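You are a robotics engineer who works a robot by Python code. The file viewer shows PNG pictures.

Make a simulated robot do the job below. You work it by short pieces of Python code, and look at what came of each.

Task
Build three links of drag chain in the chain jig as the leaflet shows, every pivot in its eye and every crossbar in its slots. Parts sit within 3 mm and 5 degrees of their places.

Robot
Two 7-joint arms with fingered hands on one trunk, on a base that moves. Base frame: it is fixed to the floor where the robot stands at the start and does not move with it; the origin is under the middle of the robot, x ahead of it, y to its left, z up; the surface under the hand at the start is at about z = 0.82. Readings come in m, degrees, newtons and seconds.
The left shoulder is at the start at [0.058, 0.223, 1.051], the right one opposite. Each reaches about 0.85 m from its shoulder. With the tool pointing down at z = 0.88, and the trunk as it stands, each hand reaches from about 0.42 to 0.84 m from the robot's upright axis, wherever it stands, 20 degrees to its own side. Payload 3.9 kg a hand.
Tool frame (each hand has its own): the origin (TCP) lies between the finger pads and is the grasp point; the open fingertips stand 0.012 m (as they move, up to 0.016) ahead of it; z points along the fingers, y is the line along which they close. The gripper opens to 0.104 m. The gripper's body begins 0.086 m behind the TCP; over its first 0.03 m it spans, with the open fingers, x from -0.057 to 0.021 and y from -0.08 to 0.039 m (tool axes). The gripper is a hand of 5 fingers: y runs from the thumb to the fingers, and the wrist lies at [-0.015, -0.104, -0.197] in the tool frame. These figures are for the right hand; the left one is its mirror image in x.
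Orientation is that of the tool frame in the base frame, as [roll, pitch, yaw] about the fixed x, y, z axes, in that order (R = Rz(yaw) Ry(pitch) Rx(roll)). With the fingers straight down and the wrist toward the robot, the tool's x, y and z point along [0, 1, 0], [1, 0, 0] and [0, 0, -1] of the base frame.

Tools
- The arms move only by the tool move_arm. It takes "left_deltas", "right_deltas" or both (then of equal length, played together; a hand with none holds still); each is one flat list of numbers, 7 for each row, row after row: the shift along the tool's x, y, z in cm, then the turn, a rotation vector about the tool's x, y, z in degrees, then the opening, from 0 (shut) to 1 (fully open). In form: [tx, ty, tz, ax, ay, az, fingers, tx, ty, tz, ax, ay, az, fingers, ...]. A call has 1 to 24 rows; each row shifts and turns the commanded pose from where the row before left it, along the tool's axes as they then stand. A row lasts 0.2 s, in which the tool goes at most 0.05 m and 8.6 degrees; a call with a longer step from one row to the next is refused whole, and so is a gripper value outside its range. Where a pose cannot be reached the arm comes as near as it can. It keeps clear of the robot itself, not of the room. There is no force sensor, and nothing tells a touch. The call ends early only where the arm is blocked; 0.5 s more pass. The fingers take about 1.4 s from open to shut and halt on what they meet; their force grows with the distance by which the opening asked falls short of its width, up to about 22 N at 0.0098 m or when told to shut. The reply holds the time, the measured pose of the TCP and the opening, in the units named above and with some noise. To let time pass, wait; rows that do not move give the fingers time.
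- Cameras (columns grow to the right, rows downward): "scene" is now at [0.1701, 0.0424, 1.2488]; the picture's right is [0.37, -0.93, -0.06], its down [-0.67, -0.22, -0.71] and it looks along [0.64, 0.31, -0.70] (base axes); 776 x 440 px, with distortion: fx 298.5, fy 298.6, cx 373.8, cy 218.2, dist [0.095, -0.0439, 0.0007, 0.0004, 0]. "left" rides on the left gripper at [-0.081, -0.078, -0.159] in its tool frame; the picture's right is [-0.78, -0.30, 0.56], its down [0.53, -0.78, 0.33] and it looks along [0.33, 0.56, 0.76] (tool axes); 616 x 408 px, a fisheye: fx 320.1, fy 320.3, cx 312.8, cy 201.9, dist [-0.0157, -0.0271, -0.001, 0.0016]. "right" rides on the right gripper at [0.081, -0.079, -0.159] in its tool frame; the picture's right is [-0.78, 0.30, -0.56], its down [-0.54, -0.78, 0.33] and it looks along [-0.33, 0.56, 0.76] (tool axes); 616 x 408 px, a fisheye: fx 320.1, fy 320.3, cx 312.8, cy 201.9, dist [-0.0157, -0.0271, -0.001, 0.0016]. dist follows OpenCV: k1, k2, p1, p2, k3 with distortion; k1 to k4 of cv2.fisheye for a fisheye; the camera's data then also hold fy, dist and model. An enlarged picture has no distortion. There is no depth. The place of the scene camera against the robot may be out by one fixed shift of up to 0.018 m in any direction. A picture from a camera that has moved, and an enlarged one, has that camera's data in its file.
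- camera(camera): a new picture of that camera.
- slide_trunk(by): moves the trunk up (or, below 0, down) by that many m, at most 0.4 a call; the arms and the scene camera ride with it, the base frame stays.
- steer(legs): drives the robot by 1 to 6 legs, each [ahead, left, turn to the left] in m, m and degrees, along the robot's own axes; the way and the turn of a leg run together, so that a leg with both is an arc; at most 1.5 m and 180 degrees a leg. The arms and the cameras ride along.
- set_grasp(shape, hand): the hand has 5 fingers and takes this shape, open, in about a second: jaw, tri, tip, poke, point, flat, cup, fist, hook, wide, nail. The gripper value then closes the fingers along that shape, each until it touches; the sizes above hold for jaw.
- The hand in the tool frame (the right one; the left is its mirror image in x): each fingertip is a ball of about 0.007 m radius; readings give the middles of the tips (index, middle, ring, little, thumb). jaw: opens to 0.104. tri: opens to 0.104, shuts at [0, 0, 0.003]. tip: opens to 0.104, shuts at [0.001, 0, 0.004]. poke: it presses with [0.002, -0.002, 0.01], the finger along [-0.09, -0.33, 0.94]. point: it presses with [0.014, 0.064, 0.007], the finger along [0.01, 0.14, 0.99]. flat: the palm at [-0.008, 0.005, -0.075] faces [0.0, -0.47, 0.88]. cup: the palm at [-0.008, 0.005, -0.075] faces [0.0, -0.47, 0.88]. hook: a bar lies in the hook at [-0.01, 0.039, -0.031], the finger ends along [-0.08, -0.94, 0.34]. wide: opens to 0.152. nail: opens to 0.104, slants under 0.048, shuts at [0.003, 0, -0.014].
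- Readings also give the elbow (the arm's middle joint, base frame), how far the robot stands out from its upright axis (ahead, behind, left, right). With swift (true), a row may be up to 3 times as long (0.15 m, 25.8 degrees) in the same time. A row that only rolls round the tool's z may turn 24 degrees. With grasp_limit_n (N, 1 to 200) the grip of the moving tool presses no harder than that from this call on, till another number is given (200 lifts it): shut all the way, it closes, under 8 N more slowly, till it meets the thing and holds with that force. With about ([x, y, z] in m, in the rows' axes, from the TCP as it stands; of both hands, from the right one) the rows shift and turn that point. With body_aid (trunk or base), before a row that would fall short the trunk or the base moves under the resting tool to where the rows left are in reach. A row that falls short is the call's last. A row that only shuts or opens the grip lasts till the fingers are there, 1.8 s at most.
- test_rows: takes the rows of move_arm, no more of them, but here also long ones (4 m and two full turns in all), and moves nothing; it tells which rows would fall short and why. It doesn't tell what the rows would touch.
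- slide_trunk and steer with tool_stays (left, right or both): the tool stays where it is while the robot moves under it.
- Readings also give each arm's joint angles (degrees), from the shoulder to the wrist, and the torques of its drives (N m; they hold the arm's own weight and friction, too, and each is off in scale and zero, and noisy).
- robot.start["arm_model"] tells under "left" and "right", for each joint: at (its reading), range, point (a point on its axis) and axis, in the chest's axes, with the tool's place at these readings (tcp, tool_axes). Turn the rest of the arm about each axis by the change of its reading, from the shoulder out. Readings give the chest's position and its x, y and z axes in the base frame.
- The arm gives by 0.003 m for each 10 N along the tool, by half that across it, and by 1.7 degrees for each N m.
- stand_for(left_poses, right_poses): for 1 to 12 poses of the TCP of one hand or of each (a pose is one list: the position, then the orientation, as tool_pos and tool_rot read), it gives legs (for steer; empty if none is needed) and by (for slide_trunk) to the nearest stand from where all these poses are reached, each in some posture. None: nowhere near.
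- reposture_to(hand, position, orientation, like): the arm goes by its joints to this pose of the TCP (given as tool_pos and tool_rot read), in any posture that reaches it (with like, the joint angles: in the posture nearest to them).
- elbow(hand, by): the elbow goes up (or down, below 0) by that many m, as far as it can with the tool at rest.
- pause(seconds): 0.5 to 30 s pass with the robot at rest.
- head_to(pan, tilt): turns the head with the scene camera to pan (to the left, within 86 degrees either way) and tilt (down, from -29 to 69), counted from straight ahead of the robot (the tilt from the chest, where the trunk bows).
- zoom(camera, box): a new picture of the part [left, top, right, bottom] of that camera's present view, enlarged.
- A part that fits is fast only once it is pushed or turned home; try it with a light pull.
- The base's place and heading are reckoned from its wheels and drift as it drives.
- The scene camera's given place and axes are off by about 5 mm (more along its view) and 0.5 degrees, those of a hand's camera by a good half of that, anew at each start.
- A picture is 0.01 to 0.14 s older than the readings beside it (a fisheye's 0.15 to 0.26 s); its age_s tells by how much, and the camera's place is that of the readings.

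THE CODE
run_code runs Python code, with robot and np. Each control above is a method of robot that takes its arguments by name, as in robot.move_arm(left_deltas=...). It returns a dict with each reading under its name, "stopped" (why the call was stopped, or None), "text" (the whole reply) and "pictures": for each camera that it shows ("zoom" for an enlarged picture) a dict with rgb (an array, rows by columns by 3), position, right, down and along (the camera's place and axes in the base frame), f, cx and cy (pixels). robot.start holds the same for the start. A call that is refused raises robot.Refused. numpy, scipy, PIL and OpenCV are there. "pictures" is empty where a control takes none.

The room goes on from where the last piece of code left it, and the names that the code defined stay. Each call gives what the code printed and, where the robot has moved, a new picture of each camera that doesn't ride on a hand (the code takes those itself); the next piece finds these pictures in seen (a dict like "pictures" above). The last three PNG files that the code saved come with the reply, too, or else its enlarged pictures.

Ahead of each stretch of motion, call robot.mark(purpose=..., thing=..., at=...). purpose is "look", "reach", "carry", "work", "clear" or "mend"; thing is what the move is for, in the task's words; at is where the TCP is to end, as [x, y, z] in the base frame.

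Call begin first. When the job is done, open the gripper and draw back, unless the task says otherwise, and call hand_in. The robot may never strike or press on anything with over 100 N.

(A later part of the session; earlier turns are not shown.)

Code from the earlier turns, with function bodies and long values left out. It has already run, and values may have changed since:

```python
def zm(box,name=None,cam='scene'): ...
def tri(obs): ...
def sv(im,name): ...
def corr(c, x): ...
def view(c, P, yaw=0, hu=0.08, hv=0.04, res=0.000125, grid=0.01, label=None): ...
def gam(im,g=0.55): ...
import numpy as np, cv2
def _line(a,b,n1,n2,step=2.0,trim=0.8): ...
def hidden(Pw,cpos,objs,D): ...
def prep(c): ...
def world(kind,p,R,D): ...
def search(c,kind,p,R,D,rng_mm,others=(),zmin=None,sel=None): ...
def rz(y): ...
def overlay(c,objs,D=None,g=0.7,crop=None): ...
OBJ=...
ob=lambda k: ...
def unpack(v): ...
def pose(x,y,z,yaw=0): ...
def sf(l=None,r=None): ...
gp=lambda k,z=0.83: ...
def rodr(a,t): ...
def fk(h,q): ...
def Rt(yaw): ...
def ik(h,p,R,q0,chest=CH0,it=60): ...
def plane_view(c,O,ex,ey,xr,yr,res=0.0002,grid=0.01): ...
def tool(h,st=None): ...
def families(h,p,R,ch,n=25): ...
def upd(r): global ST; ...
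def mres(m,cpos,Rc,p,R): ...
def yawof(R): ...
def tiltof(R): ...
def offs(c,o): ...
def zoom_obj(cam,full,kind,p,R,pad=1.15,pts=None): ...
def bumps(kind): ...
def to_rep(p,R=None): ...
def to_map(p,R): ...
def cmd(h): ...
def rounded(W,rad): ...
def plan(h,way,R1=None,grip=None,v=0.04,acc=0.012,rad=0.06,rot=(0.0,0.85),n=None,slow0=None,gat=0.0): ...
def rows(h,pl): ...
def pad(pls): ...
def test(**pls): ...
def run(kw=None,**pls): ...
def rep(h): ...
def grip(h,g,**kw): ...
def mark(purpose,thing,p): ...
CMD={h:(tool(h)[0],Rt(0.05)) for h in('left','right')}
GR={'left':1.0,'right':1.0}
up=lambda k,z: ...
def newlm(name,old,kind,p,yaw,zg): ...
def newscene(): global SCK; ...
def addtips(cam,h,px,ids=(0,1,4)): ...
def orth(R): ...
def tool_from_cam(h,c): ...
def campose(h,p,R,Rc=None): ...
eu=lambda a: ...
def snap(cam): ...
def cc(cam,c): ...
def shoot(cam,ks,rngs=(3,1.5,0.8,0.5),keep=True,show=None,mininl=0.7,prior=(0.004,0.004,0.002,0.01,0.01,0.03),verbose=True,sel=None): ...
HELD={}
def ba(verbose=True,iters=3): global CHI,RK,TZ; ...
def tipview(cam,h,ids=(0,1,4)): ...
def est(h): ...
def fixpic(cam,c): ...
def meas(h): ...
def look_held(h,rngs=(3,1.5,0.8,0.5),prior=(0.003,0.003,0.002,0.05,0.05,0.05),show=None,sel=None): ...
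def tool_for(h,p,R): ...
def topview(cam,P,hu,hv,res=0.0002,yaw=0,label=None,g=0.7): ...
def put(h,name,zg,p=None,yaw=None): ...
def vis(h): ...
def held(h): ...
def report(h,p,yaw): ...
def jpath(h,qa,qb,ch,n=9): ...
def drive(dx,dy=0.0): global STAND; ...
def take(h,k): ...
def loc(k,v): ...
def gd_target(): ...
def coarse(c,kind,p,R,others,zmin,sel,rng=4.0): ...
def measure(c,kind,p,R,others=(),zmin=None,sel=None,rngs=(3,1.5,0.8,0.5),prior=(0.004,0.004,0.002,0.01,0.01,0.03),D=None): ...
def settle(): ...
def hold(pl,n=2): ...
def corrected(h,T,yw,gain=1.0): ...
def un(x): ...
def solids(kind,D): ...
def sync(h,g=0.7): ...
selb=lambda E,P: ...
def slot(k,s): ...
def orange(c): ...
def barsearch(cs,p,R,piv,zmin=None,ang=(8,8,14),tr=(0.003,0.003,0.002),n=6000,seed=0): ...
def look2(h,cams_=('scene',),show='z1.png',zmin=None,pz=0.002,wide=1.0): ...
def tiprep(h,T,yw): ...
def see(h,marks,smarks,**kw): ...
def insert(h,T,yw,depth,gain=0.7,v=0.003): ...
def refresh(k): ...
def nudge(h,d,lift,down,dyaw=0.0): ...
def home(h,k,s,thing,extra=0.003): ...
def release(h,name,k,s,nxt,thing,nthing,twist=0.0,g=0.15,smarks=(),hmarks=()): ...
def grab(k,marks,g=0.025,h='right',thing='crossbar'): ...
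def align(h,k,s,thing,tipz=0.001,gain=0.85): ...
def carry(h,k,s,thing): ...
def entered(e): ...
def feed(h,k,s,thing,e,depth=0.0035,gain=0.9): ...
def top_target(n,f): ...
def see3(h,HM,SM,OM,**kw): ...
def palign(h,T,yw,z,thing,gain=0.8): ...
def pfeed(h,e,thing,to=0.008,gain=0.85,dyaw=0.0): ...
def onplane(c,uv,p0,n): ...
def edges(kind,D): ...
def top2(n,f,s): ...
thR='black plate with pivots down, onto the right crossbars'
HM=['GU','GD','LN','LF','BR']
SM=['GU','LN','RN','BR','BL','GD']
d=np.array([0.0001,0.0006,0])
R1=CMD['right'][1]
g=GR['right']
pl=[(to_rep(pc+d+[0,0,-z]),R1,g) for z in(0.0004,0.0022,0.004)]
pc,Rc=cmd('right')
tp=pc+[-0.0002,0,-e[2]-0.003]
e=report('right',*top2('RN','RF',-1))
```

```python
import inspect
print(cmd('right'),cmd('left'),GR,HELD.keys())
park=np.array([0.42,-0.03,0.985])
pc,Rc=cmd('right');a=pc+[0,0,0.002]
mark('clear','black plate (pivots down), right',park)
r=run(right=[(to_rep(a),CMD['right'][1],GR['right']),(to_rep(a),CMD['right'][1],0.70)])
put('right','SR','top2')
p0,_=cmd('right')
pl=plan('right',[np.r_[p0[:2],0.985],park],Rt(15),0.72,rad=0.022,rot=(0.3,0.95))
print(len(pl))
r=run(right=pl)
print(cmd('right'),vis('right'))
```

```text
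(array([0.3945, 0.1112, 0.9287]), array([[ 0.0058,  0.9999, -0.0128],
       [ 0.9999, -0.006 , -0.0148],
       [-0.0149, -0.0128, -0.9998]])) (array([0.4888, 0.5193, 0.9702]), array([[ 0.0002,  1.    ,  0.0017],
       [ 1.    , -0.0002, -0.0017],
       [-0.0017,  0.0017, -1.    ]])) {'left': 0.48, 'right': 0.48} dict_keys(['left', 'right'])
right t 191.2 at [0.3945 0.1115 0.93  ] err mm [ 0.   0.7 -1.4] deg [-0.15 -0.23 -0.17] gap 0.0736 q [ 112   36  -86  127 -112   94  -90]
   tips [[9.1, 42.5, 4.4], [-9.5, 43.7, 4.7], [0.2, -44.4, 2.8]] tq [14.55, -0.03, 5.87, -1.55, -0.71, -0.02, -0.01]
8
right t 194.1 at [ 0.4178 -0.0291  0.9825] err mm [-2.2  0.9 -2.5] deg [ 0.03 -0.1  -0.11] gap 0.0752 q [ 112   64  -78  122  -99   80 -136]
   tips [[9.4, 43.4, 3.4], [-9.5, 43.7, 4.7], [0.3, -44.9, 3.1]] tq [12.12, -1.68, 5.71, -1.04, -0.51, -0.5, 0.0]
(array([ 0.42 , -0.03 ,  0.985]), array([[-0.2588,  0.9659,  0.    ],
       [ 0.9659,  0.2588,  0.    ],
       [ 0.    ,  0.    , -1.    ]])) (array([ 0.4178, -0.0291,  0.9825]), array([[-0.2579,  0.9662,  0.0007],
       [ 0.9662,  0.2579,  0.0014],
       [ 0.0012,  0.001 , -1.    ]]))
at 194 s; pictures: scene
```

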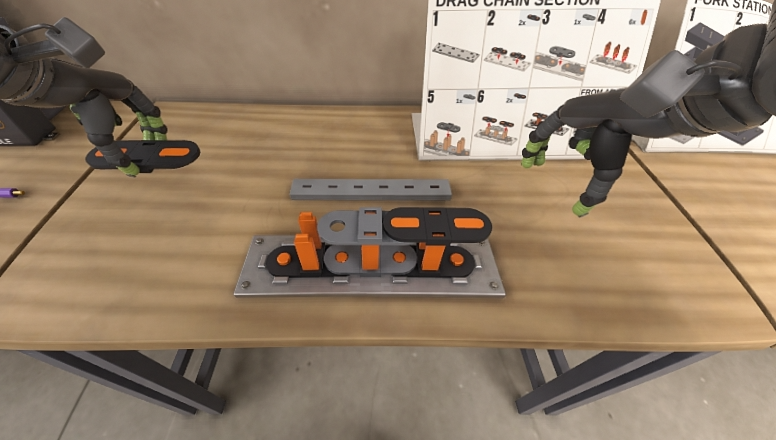

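```python
newscene()
for c in ('scene','right'):
    try:
        shoot(c,['SR','GU'],keep=False,verbose=True)
    except Exception as ex: print(c,'err',ex)
zm([290,180,510,300],'z2.png')
look_held('left',show='z1.png')
print(held('left'))
T,yw=top2('LN','LF',1);print(T,yw)
print({k:(np.round(v['p'],4) if isinstance(v,dict) and 'p' in v else None) for k,v in OBJ.items()})
```

```text
scene SR n 233 inl 1.00 d [-0.5  0.1 -0.2] dyaw 0.03 [ 0.02 -0.22] 
scene GU n 210 inl 0.87 d [ 0.  -0.3  0.1] dyaw 0.07 [-0.19 -0.01] 
right SR n 228 inl 0.98 d [-1.8  1.9 -0.9] dyaw -0.03 [-0.35 -0.04] 
right GU n 198 inl 0.94 d [-1.5  1.9 -0.9] dyaw 0.09 [-0.15 -0.1 ] 
left held bd n 144 inl 0.91 in tool mm [-0.43 -2.01 13.22] rot (base axes at yaw 0) [-0.29 -0.58  1.13]
('bd', array([0.4864, 0.5189, 0.9573]), array([[ 0.9997, -0.02  , -0.0108],
       [ 0.02  ,  0.9998,  0.0053],
       [ 0.0107, -0.0055,  0.9999]]))
[0.394  0.2916 0.9165] 1.1946487515333721
{'jl': None, 'jr': None, 'BR': None, 'BL': None, 'GD': None, 'RN': None, 'RF': None, 'MN': None, 'MF': None, 'LN': None, 'LF': None, 'GU': None, 'SR': None}
at 194 s; pictures: z2.png, z1.png
```

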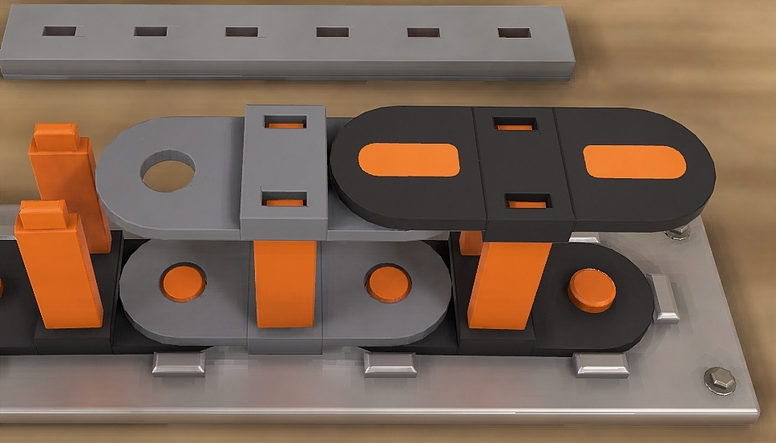

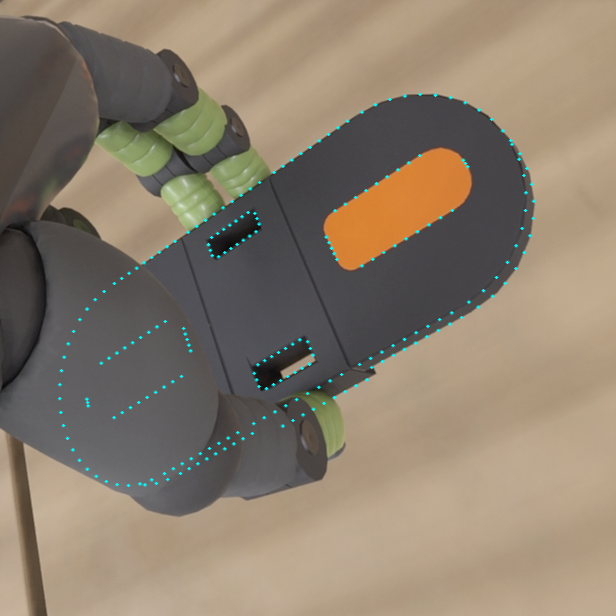

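```python
thing='black plate (pivots down), left'
T,yw=top2('LN','LF',1)
tp,tR=tool_for('left',T+[0,0,0.018],rz(yw));print(tp,tR)
pl=plan('left',[np.r_[tp[:2],0.975],tp],tR,rad=0.02,v=0.035,acc=0.009,rot=(0.1,0.8))
pl=hold(pl,2)
print(len(pl));print(test(left=pl))
```

```text
[0.3962 0.292  0.9477] [[-0.001   0.9999 -0.0101]
 [ 1.      0.0011  0.005 ]
 [ 0.005  -0.0101 -0.9999]]
14
{'left': 14} every row is in reach
left fingertips at the last pose, as now bent (base frame): [[0.427, 0.289, 0.943], [0.426, 0.306, 0.943], [0.39, 0.322, 1.009], [0.389, 0.334, 1.015], [0.359, 0.297, 0.945]]
None
at 194 s; pictures: scene
```

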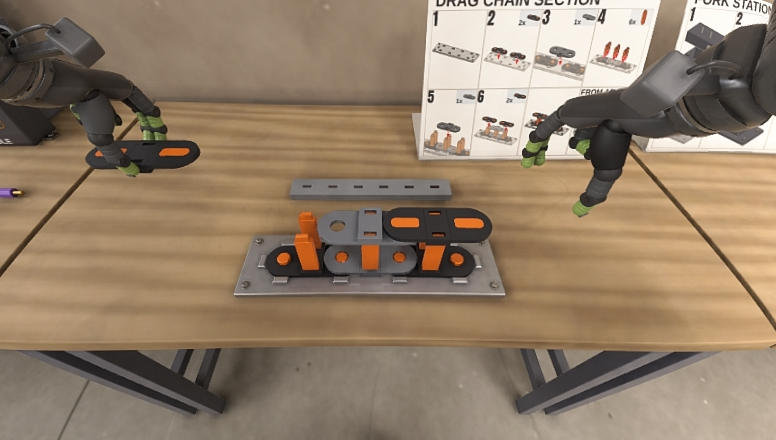

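```python
mark('carry',thing,tool_for('left',T,rz(yw))[0])
r=run(left=pl)
HM=['GU','GD','BL','SR'];SM=['GU','LN','RN','BR','BL','GD','SR']
see3('left',HM,SM,None,show='z1.png')
e=report('left',*top2('LN','LF',1))
zm([240,180,460,300],'z2.png')
```

```text
left t 197.7 at [0.3965 0.2921 0.9481] err mm [0.6 0.2 0.9] deg [-0.29  0.12  0.13] gap 0.0515 q [109  38 -80 126  69 -97  85]
   tips [[-9.5, 31.6, 3.9], [9.4, 32.1, 4.0], [0.1, -36.0, 2.9]] tq [13.09, -0.71, 6.43, -0.88, -0.98, 0.08, -0.05]
left held [(145, 0.95), (182, 0.96)] chi 3.9 in tool mm [ 0.26 -1.78 13.35] rot [-0.84  0.14  0.11]
held - target mm [ 0.37  0.95 17.92] dyaw -0.89 tilt [0.98 0.72] | vis-cmd [0.2 0.3 0.1]
at 198 s; pictures: scene, z1.png, z2.png
```

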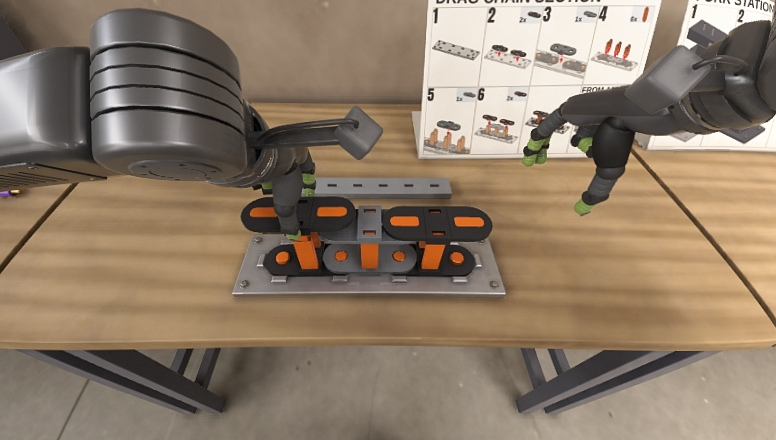

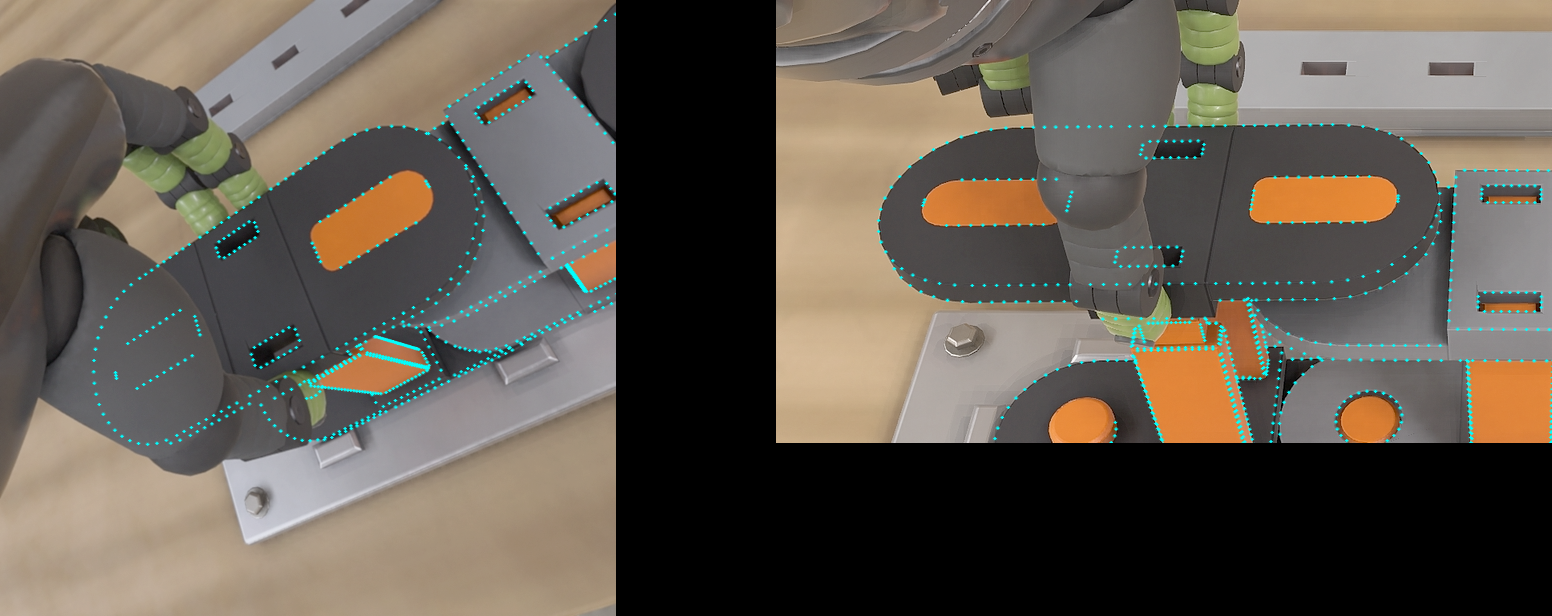

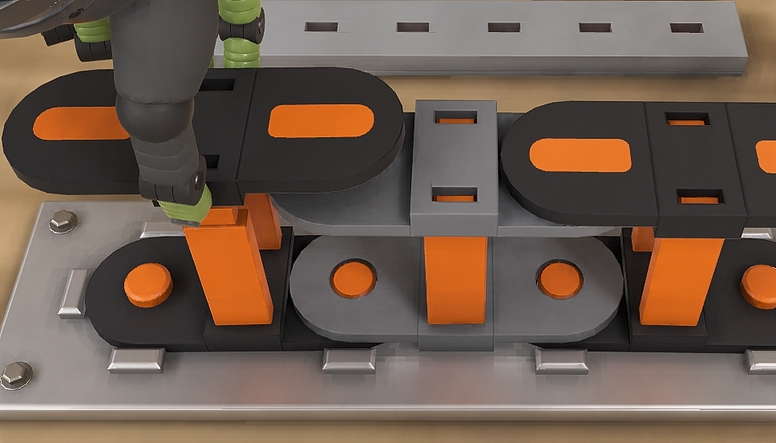

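```python
T,yw=top2('LN','LF',1)
print('target',T,yw)
print('eye',loc('GU',[0,45,0]),'pivot at target',T+rz(yw)@np.array([0,-0.045,0]))
k,p,R=held('left');print('pivot now',p+R@np.array([0,-0.045,0]))
for k in ('LN','LF'):print(k,OBJ[k])
```

```text
target [0.394  0.2916 0.9165] 1.1684762529814763
eye [0.3948 0.2464 0.9165] pivot at target [0.3949 0.2466 0.9165]
pivot now [0.3946 0.2476 0.935 ]
LN ['bar', array([0.3748, 0.2912, 0.8465]), 1.9883130896583412]
LF ['bar', array([0.4133, 0.2921, 0.8465]), 0.5759728862248575]
at 198 s; pictures: none, as the robot has not moved
```

```python
palign('left',T+np.r_[e[:2]*0.25,0],yw,0.0126,thing,gain=0.6)
see3('left',HM,SM,None,show='z1.png')
e=report('left',*top2('LN','LF',1))
```

```text
left t 198.8 at [0.3966 0.2923 0.942 ] err mm [ 1.6  2.3 -0.7] deg [-0.02 -0.09 -0.11] gap 0.0516 q [109  38 -80 127  68 -98  86]
   tips [[-9.5, 31.6, 3.9], [9.4, 32.1, 4.0], [0.1, -36.0, 2.9]] tq [13.35, -0.42, 6.53, -1.26, -0.92, -0.01, -0.04]
left held [(146, 0.9), (181, 0.96)] chi 2.6 in tool mm [ 0.03 -1.75 13.36] rot [-1.22  0.33 -0.14]
held - target mm [-0.3   0.47 13.04] dyaw -0.78 tilt [0.29 0.47] | vis-cmd [-0.1  0.8  0.6]
at 199 s; pictures: scene, z1.png
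```

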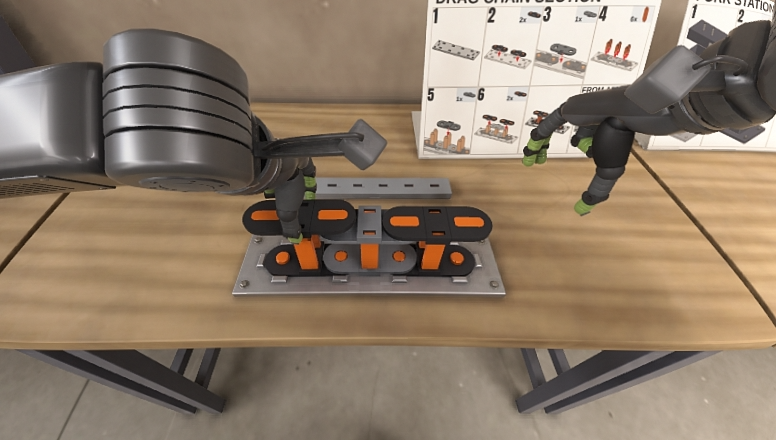

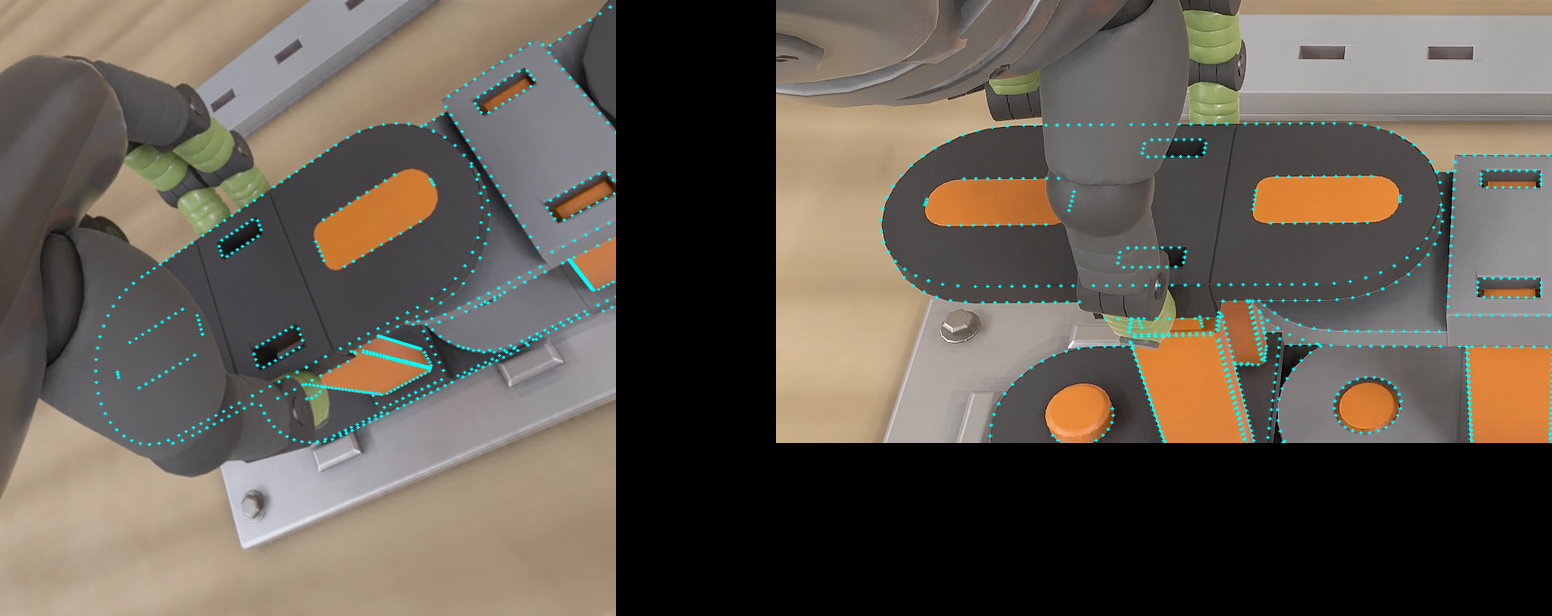

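```python
import dis
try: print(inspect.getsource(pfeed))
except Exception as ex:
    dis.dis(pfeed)
k,p,R=held('left');print('pivot now',p+R@np.array([0,-0.045,0]),'eye',loc('GU',[0,45,0]))
```

```text
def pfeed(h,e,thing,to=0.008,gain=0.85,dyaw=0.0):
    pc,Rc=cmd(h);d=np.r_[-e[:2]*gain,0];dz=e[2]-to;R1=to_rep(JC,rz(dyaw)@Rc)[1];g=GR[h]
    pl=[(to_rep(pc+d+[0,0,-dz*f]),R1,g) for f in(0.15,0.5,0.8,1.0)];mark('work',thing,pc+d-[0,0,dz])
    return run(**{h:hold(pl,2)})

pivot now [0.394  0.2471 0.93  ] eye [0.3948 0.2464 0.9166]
at 199 s; pictures: none, as the robot has not moved
```

```python
pfeed('left',e,thing,dyaw=0.6)
see3('left',HM,SM,None,show='z1.png')
e=report('left',*top2('LN','LF',1))
k,p,R=held('left');print('pivot now',p+R@np.array([0,-0.045,0]),'eye',loc('GU',[0,45,0]))
```

```text
left t 200.1 at [0.396  0.2917 0.9375] err mm [0.4 2.1 0.3] deg [-0.02 -0.09 -0.11] gap 0.0518 q [108  38 -81 127  67 -98  87]
   tips [[-9.5, 31.6, 3.9], [9.4, 32.1, 4.0], [0.1, -36.0, 2.9]] tq [13.49, -0.67, 6.53, -1.1, -0.85, -0.06, -0.01]
left held [(146, 0.85), (176, 0.94)] chi 2.7 in tool mm [-0.09 -1.83 13.52] rot [-1.08 -0.06  0.56]
held - target mm [0.63 0.31 7.21] dyaw 0.47 tilt [-0.1   0.35] | vis-cmd [ 0.6  1.2 -0. ]
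pivot now [0.3959 0.2469 0.9241] eye [0.3948 0.2464 0.9166]
at 200 s; pictures: scene, z1.png
```

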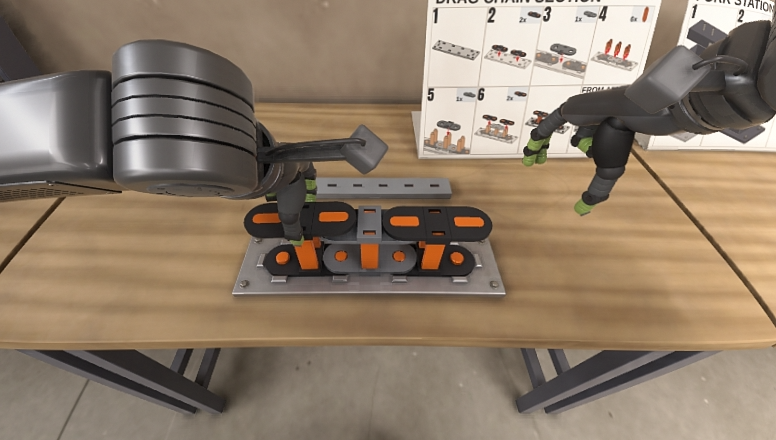

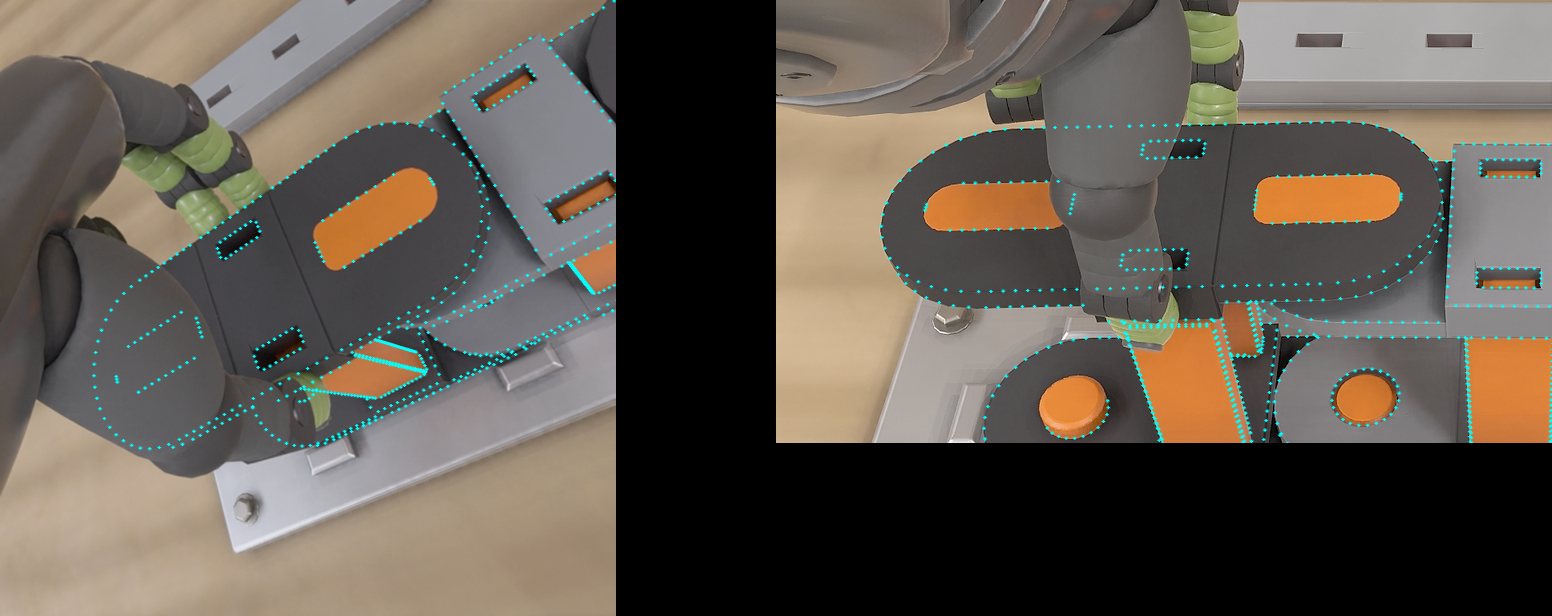

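```python
pfeed('left',np.array([0.0006,0.0003,e[2]]),thing,to=e[2]-0.004,gain=0.9,dyaw=-0.4)
see3('left',HM,SM,None,show='z1.png')
e=report('left',*top2('LN','LF',1))
k,p,R=held('left');print('pivot now',p+R@np.array([0,-0.045,0]),'eye',loc('GU',[0,45,0]))
for c in ('scene','left'): shoot(c,['GU','SR'],keep=False,verbose=True)
```

```text
left t 201.4 at [0.3954 0.291  0.9332] err mm [ 0.   1.2 -0.2] deg [-0.02  0.01  0.3 ] gap 0.0518 q [108  38 -81 128  66 -98  88]
   tips [[-9.5, 31.6, 3.9], [9.4, 32.1, 4.0], [0.1, -36.0, 2.9]] tq [13.91, -0.75, 6.6, -1.06, -0.92, -0.05, 0.0]
left held [(148, 0.84), (180, 0.91)] chi 2.1 in tool mm [-0.21 -2.05 13.06] rot [-0.98 -0.09  0.62]
held - target mm [-0.76 -0.1   3.38] dyaw 0.56 tilt [-0.09  0.28] | vis-cmd [-0.1  1.1 -0.3]
pivot now [0.3946 0.2465 0.9202] eye [0.3947 0.2464 0.9166]
scene GU n 159 inl 0.79 d [-1.2  0.3  1.5] dyaw 0.06 [ 0.34 -0.08] 
scene SR n 233 inl 1.00 d [-0.1  0.1  0.1] dyaw 0.03 [-0.05 -0.01] 
left GU n 154 inl 0.88 d [-0.  0.  0.] dyaw -0.08 [0.02 0.09] 
left SR n 229 inl 0.99 d [ 0.2 -0.2 -0.3] dyaw -0.02 [-0.01 -0.03]
at 201 s; pictures: scene, z1.png
```

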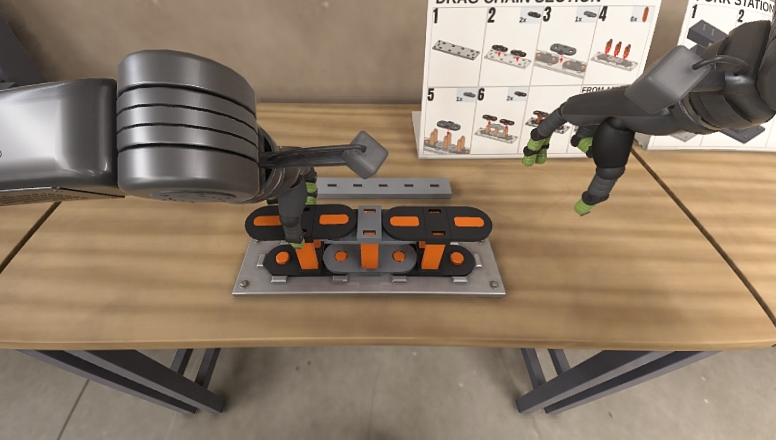

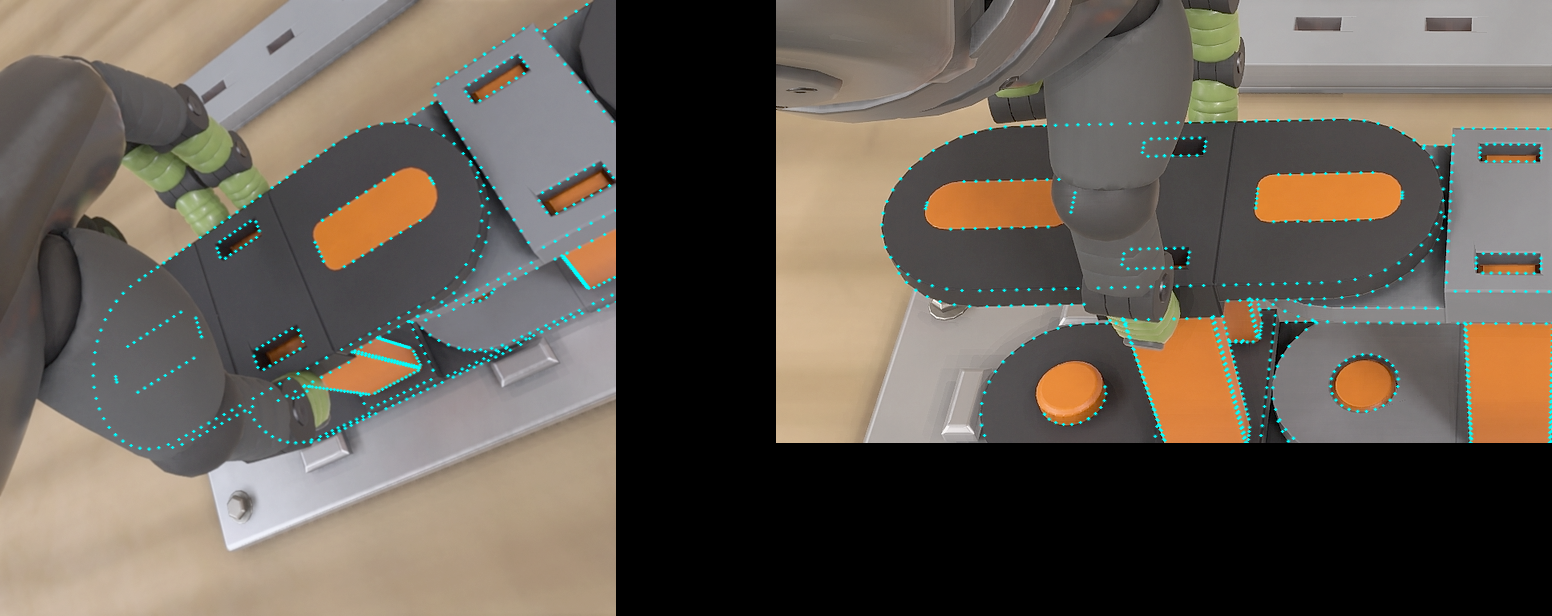

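```python
pfeed('left',np.array([-0.0002,0.0,e[2]]),thing,to=-0.003,gain=1.0,dyaw=0.0)
see3('left',HM,SM,None,show='z1.png')
e=report('left',*top2('LN','LF',1))
k,p,R=held('left');print('pivot now',p+R@np.array([0,-0.045,0]),'eye',loc('GU',[0,45,0]))
for c in ('scene','left'): shoot(c,['GU','SR'],keep=False,verbose=True)
zm([240,180,460,300],'z2.png')
```

```text
left t 202.7 at [0.396  0.2918 0.9273] err mm [0.8 2.7 0.7] deg [0.08 0.01 0.3 ] gap 0.0518 q [107  38 -82 128  66 -97  88]
   tips [[-9.5, 31.6, 3.9], [8.6, 30.3, 3.3], [0.1, -36.0, 2.9]] tq [11.5, -0.68, 4.63, -0.95, -0.34, -0.16, -0.11]
left held [(143, 0.94), (178, 0.93)] chi 2.3 in tool mm [-0.18 -1.76 12.65] rot [-0.93  0.19  0.27]
held - target mm [0.27 0.34 0.03] dyaw 0.23 tilt [0.13 0.12] | vis-cmd [0.5 1.5 2.3]
pivot now [0.3953 0.2469 0.9167] eye [0.3948 0.2464 0.9166]
scene GU n 158 inl 0.78 d [-0.8 -0.1  1. ] dyaw -0.39 [0.36 0.08] 
scene SR n 232 inl 1.00 d [ 0.2 -0.  -0.2] dyaw 0.07 [-0.02 -0.04] 
left GU n 154 inl 0.88 d [-0.   0.1  0.3] dyaw -0.39 [-0.03  0.03] 
left SR n 224 inl 0.98 d [ 0.1 -0.1 -0.2] dyaw 0.01 [ 0.09 -0.2 ]
at 203 s; pictures: scene, z1.png, z2.png
```

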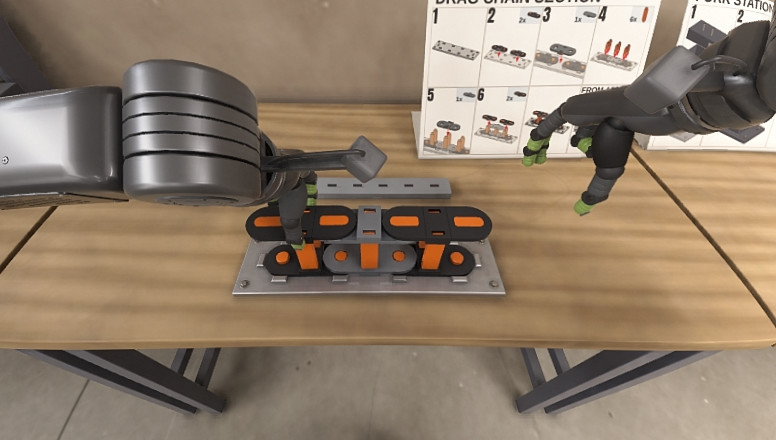

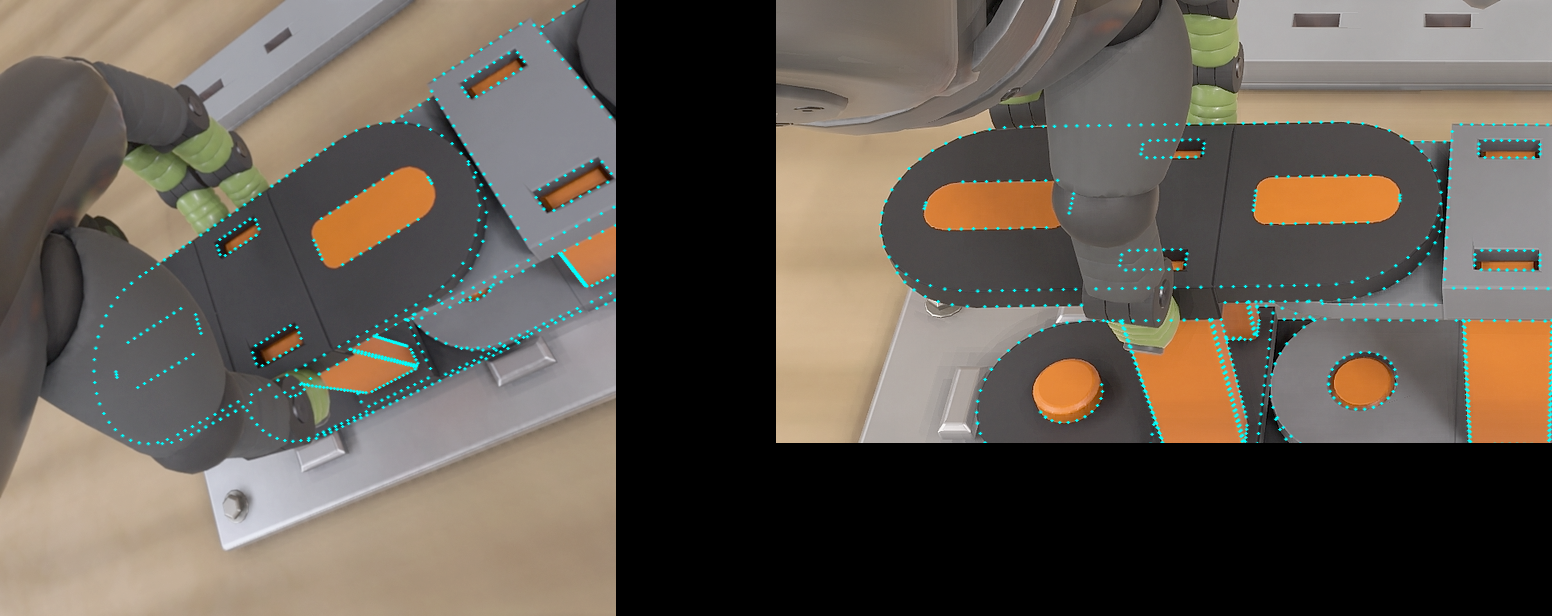

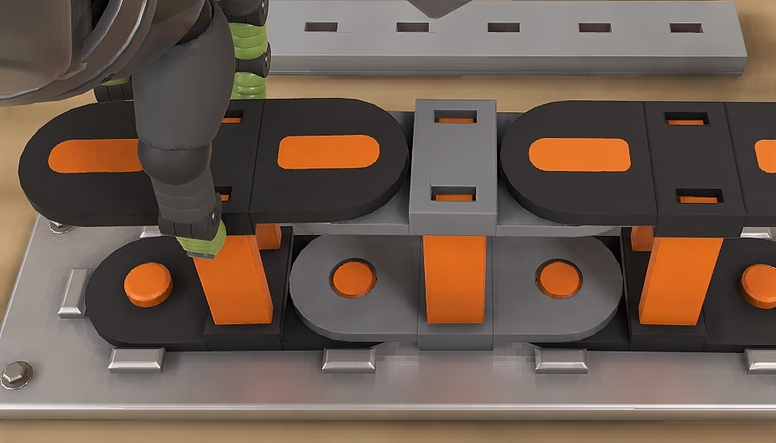

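```python
park=np.array([0.42,0.44,0.99])
pc,Rc=cmd('left');a=pc+[0,0,0.002]
mark('clear',thing,park)
r=run(left=[(to_rep(a),CMD['left'][1],GR['left']),(to_rep(a),CMD['left'][1],0.70)])
put('left','SL','top2')
p0,_=cmd('left')
pl=plan('left',[np.r_[p0[:2],0.988],park],Rt(-15),0.72,rad=0.022,rot=(0.3,0.95))
print(len(pl));test(left=pl)
r=run(left=hold(pl,1))
zm([230,170,510,310],'z2.png')
```

```text
left t 204.4 at [0.3963 0.2936 0.9276] err mm [ 0.7  3.1 -1.3] deg [0.07 0.11 0.3 ] gap 0.0729 q [108  38 -81 128  66 -97  88]
   tips [[-8.7, 42.7, 3.1], [9.3, 44.4, 4.0], [-0.1, -44.2, 2.4]] tq [13.54, -0.7, 6.25, -0.96, -0.8, -0.1, -0.02]
9
{'left': 9} every row is in reach
left fingertips at the last pose, as now bent (base frame): [[0.457, 0.427, 0.986], [0.463, 0.444, 0.986], [0.417, 0.472, 1.046], [0.42, 0.484, 1.053], [0.374, 0.458, 0.987]]
left t 207.0 at [0.4197 0.4403 0.9896] err mm [-0.6  0.6 -0.8] deg [-0.12  0.34 -0.02] gap 0.0745 q [108  66 -71 120  82 -83  40]
   tips [[-8.5, 43.8, 4.4], [9.3, 44.4, 4.0], [-0.1, -44.2, 2.4]] tq [11.36, -2.16, 6.45, -1.02, -0.54, 0.42, 0.03]
at 207 s; pictures: scene, z2.png
```

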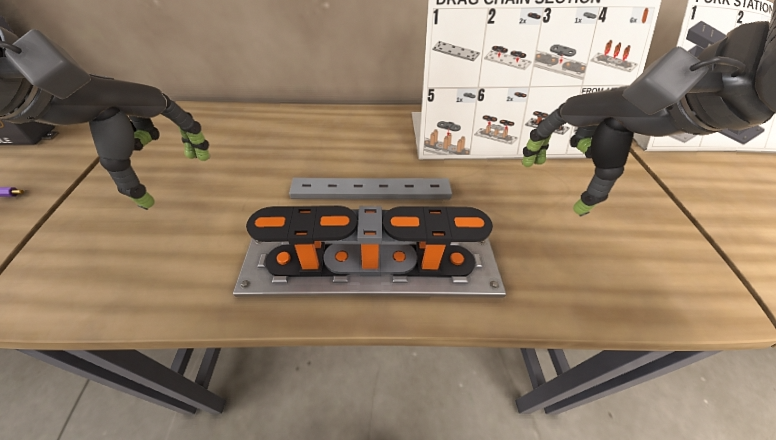

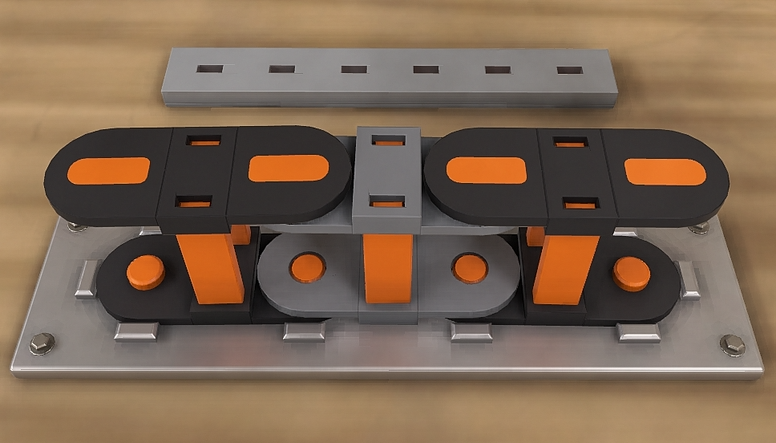

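```python
newscene()
for c in ('scene','left','right'):
    try: shoot(c,['SL','GU','SR','BL','GD','BR'],keep=False,verbose=True)
    except Exception as ex: print(c,'err',ex)
for k in OBJ: print(k,OBJ[k][0],np.round(OBJ[k][1],4),np.round(OBJ[k][2],2))
a=robot.camera(camera='left')['pictures']['left']['rgb'];b=robot.camera(camera='right')['pictures']['right']['rgb']
sv(np.hstack([a,b]),'z1.png')
zm([270,195,470,255],'z2.png')
zm([415,0,665,165],'z3.png')
```

```text
scene SL n 230 inl 0.96 d [-0.3 -1.7  1.4] dyaw 0.15 [-0.04 -0.01] 
scene GU n 159 inl 0.77 d [-0.4 -0.3  0.6] dyaw -0.37 [0.28 0.03] 
scene SR n 233 inl 0.99 d [ 0.1 -0.  -0.1] dyaw 0.07 [ 0.03 -0.04] 
scene BL n 117 inl 0.93 d [ 0.3  0.2 -0.6] dyaw -0.04 [-0.12  0.1 ] 
scene GD n 161 inl 0.96 d [ 0.2 -0.1 -0.2] dyaw -0.02 [-0.34  0.03] 
scene BR n 126 inl 0.91 d [-1.   0.2  1.4] dyaw -0.03 [0.31 0.19] 
left SL n 228 inl 0.94 d [-0.5 -2.4  1.6] dyaw 0.05 [-0.28  0.02] 
left GU n 153 inl 0.87 d [-0.3 -0.5 -0. ] dyaw -0.53 [0.07 0.44] 
left SR n 196 inl 0.98 d [-0.3 -1.2 -0.4] dyaw -0.03 [-0.32 -0.15] 
left BL n 82 inl 0.63 d [-0.1  0.9 -0.7] dyaw -0.11 [0.13 0.06] DROPPED
left GD n 64 inl 0.97 d [-0.2 -0.5  0.2] dyaw -0.11 [-0.18  0.  ] 
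left BR n 76 inl 0.47 d [-1.1 -1.  -0.1] dyaw -0.08 [-0.1  -0.26] DROPPED
right SL n 212 inl 0.95 d [-1.3 -1.3  1.1] dyaw 0.21 [-0.15 -0.07] 
right GU n 153 inl 0.94 d [-1.  -0.3  0.2] dyaw -0.17 [ 0.02 -0.6 ] 
right SR n 228 inl 1.00 d [-0.8 -0.2 -0.2] dyaw 0.09 [-0.3  -0.08] 
right BL n 73 inl 0.45 d [-2.   0.7 -1. ] dyaw 0.28 [-0.13  0.36] DROPPED
right GD n 77 inl 0.99 d [-0.9 -0.2 -0.1] dyaw 0.06 [-0.06 -0.05] 
right BR n 97 inl 0.88 d [-0.8 -0.6 -0.5] dyaw 0.09 [-0.37  0.04] 
jl jl [0.3943 0.2914 0.8325] 0.11
jr jr [0.3943 0.1108 0.8325] 0.12
BR bu [0.3941 0.1113 0.8325] -0.75
BL bu [0.394  0.2917 0.8325] 0.72
GD gd [0.3944 0.2013 0.8325] -0.01
RN bar [0.3749 0.1111 0.8465] -2.07
RF bar [0.4129 0.1111 0.8465] 0.24
MN bar [0.3755 0.2014 0.8465] 1.3
MF bar [0.4136 0.2012 0.8465] -0.33
LN bar [0.3748 0.2911 0.8465] 1.98
LF bar [0.4132 0.2921 0.8465] 0.57
GU gu [0.3946 0.2014 0.9166] -0.2
SR bd [0.3943 0.1113 0.9164] -0.41
SL bd [0.3945 0.2935 0.915 ] 1.36
at 207 s; pictures: z1.png, z2.png, z3.png
```

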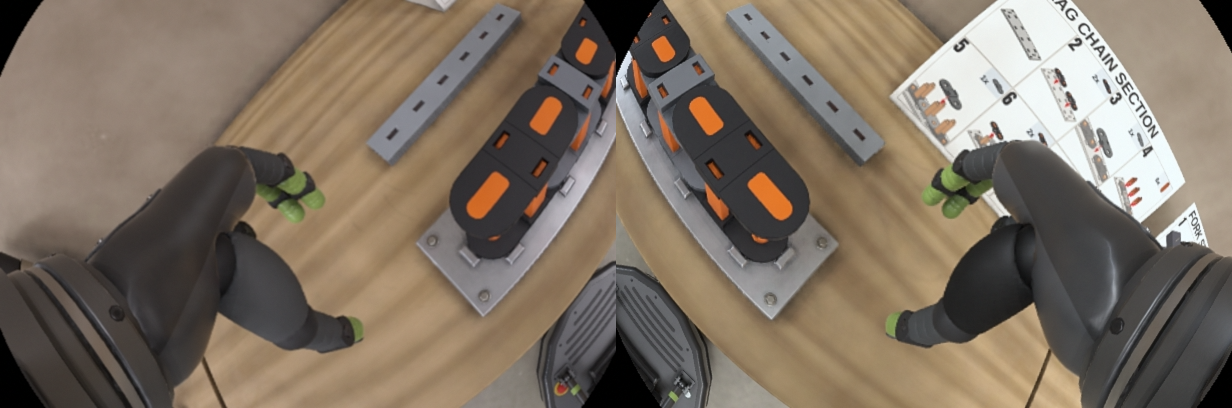

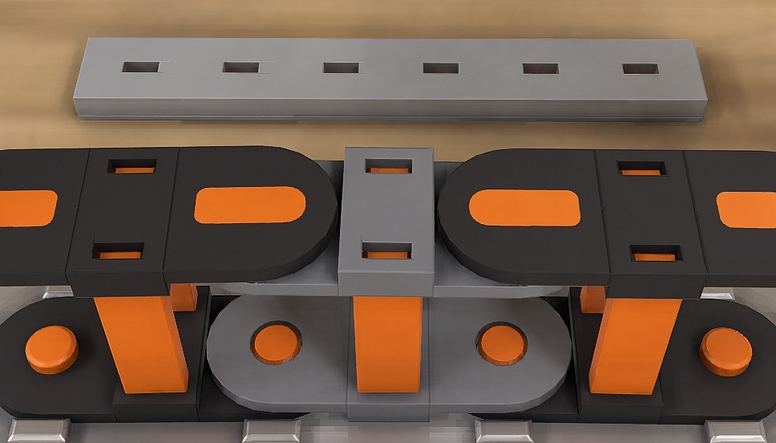

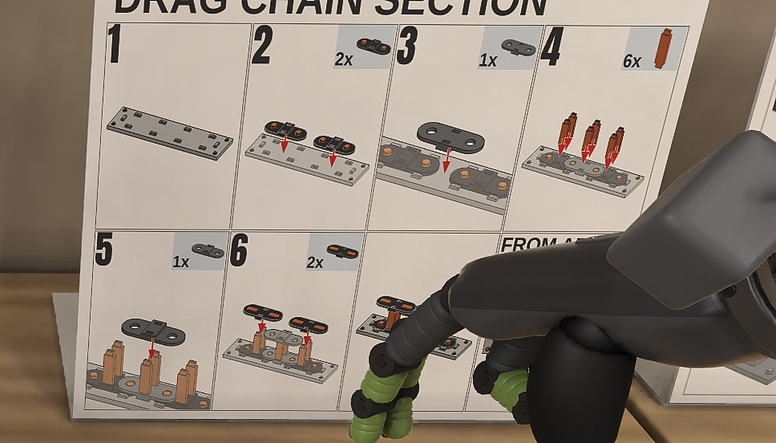

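Request:
hand_in()

```text
Handed in.
```

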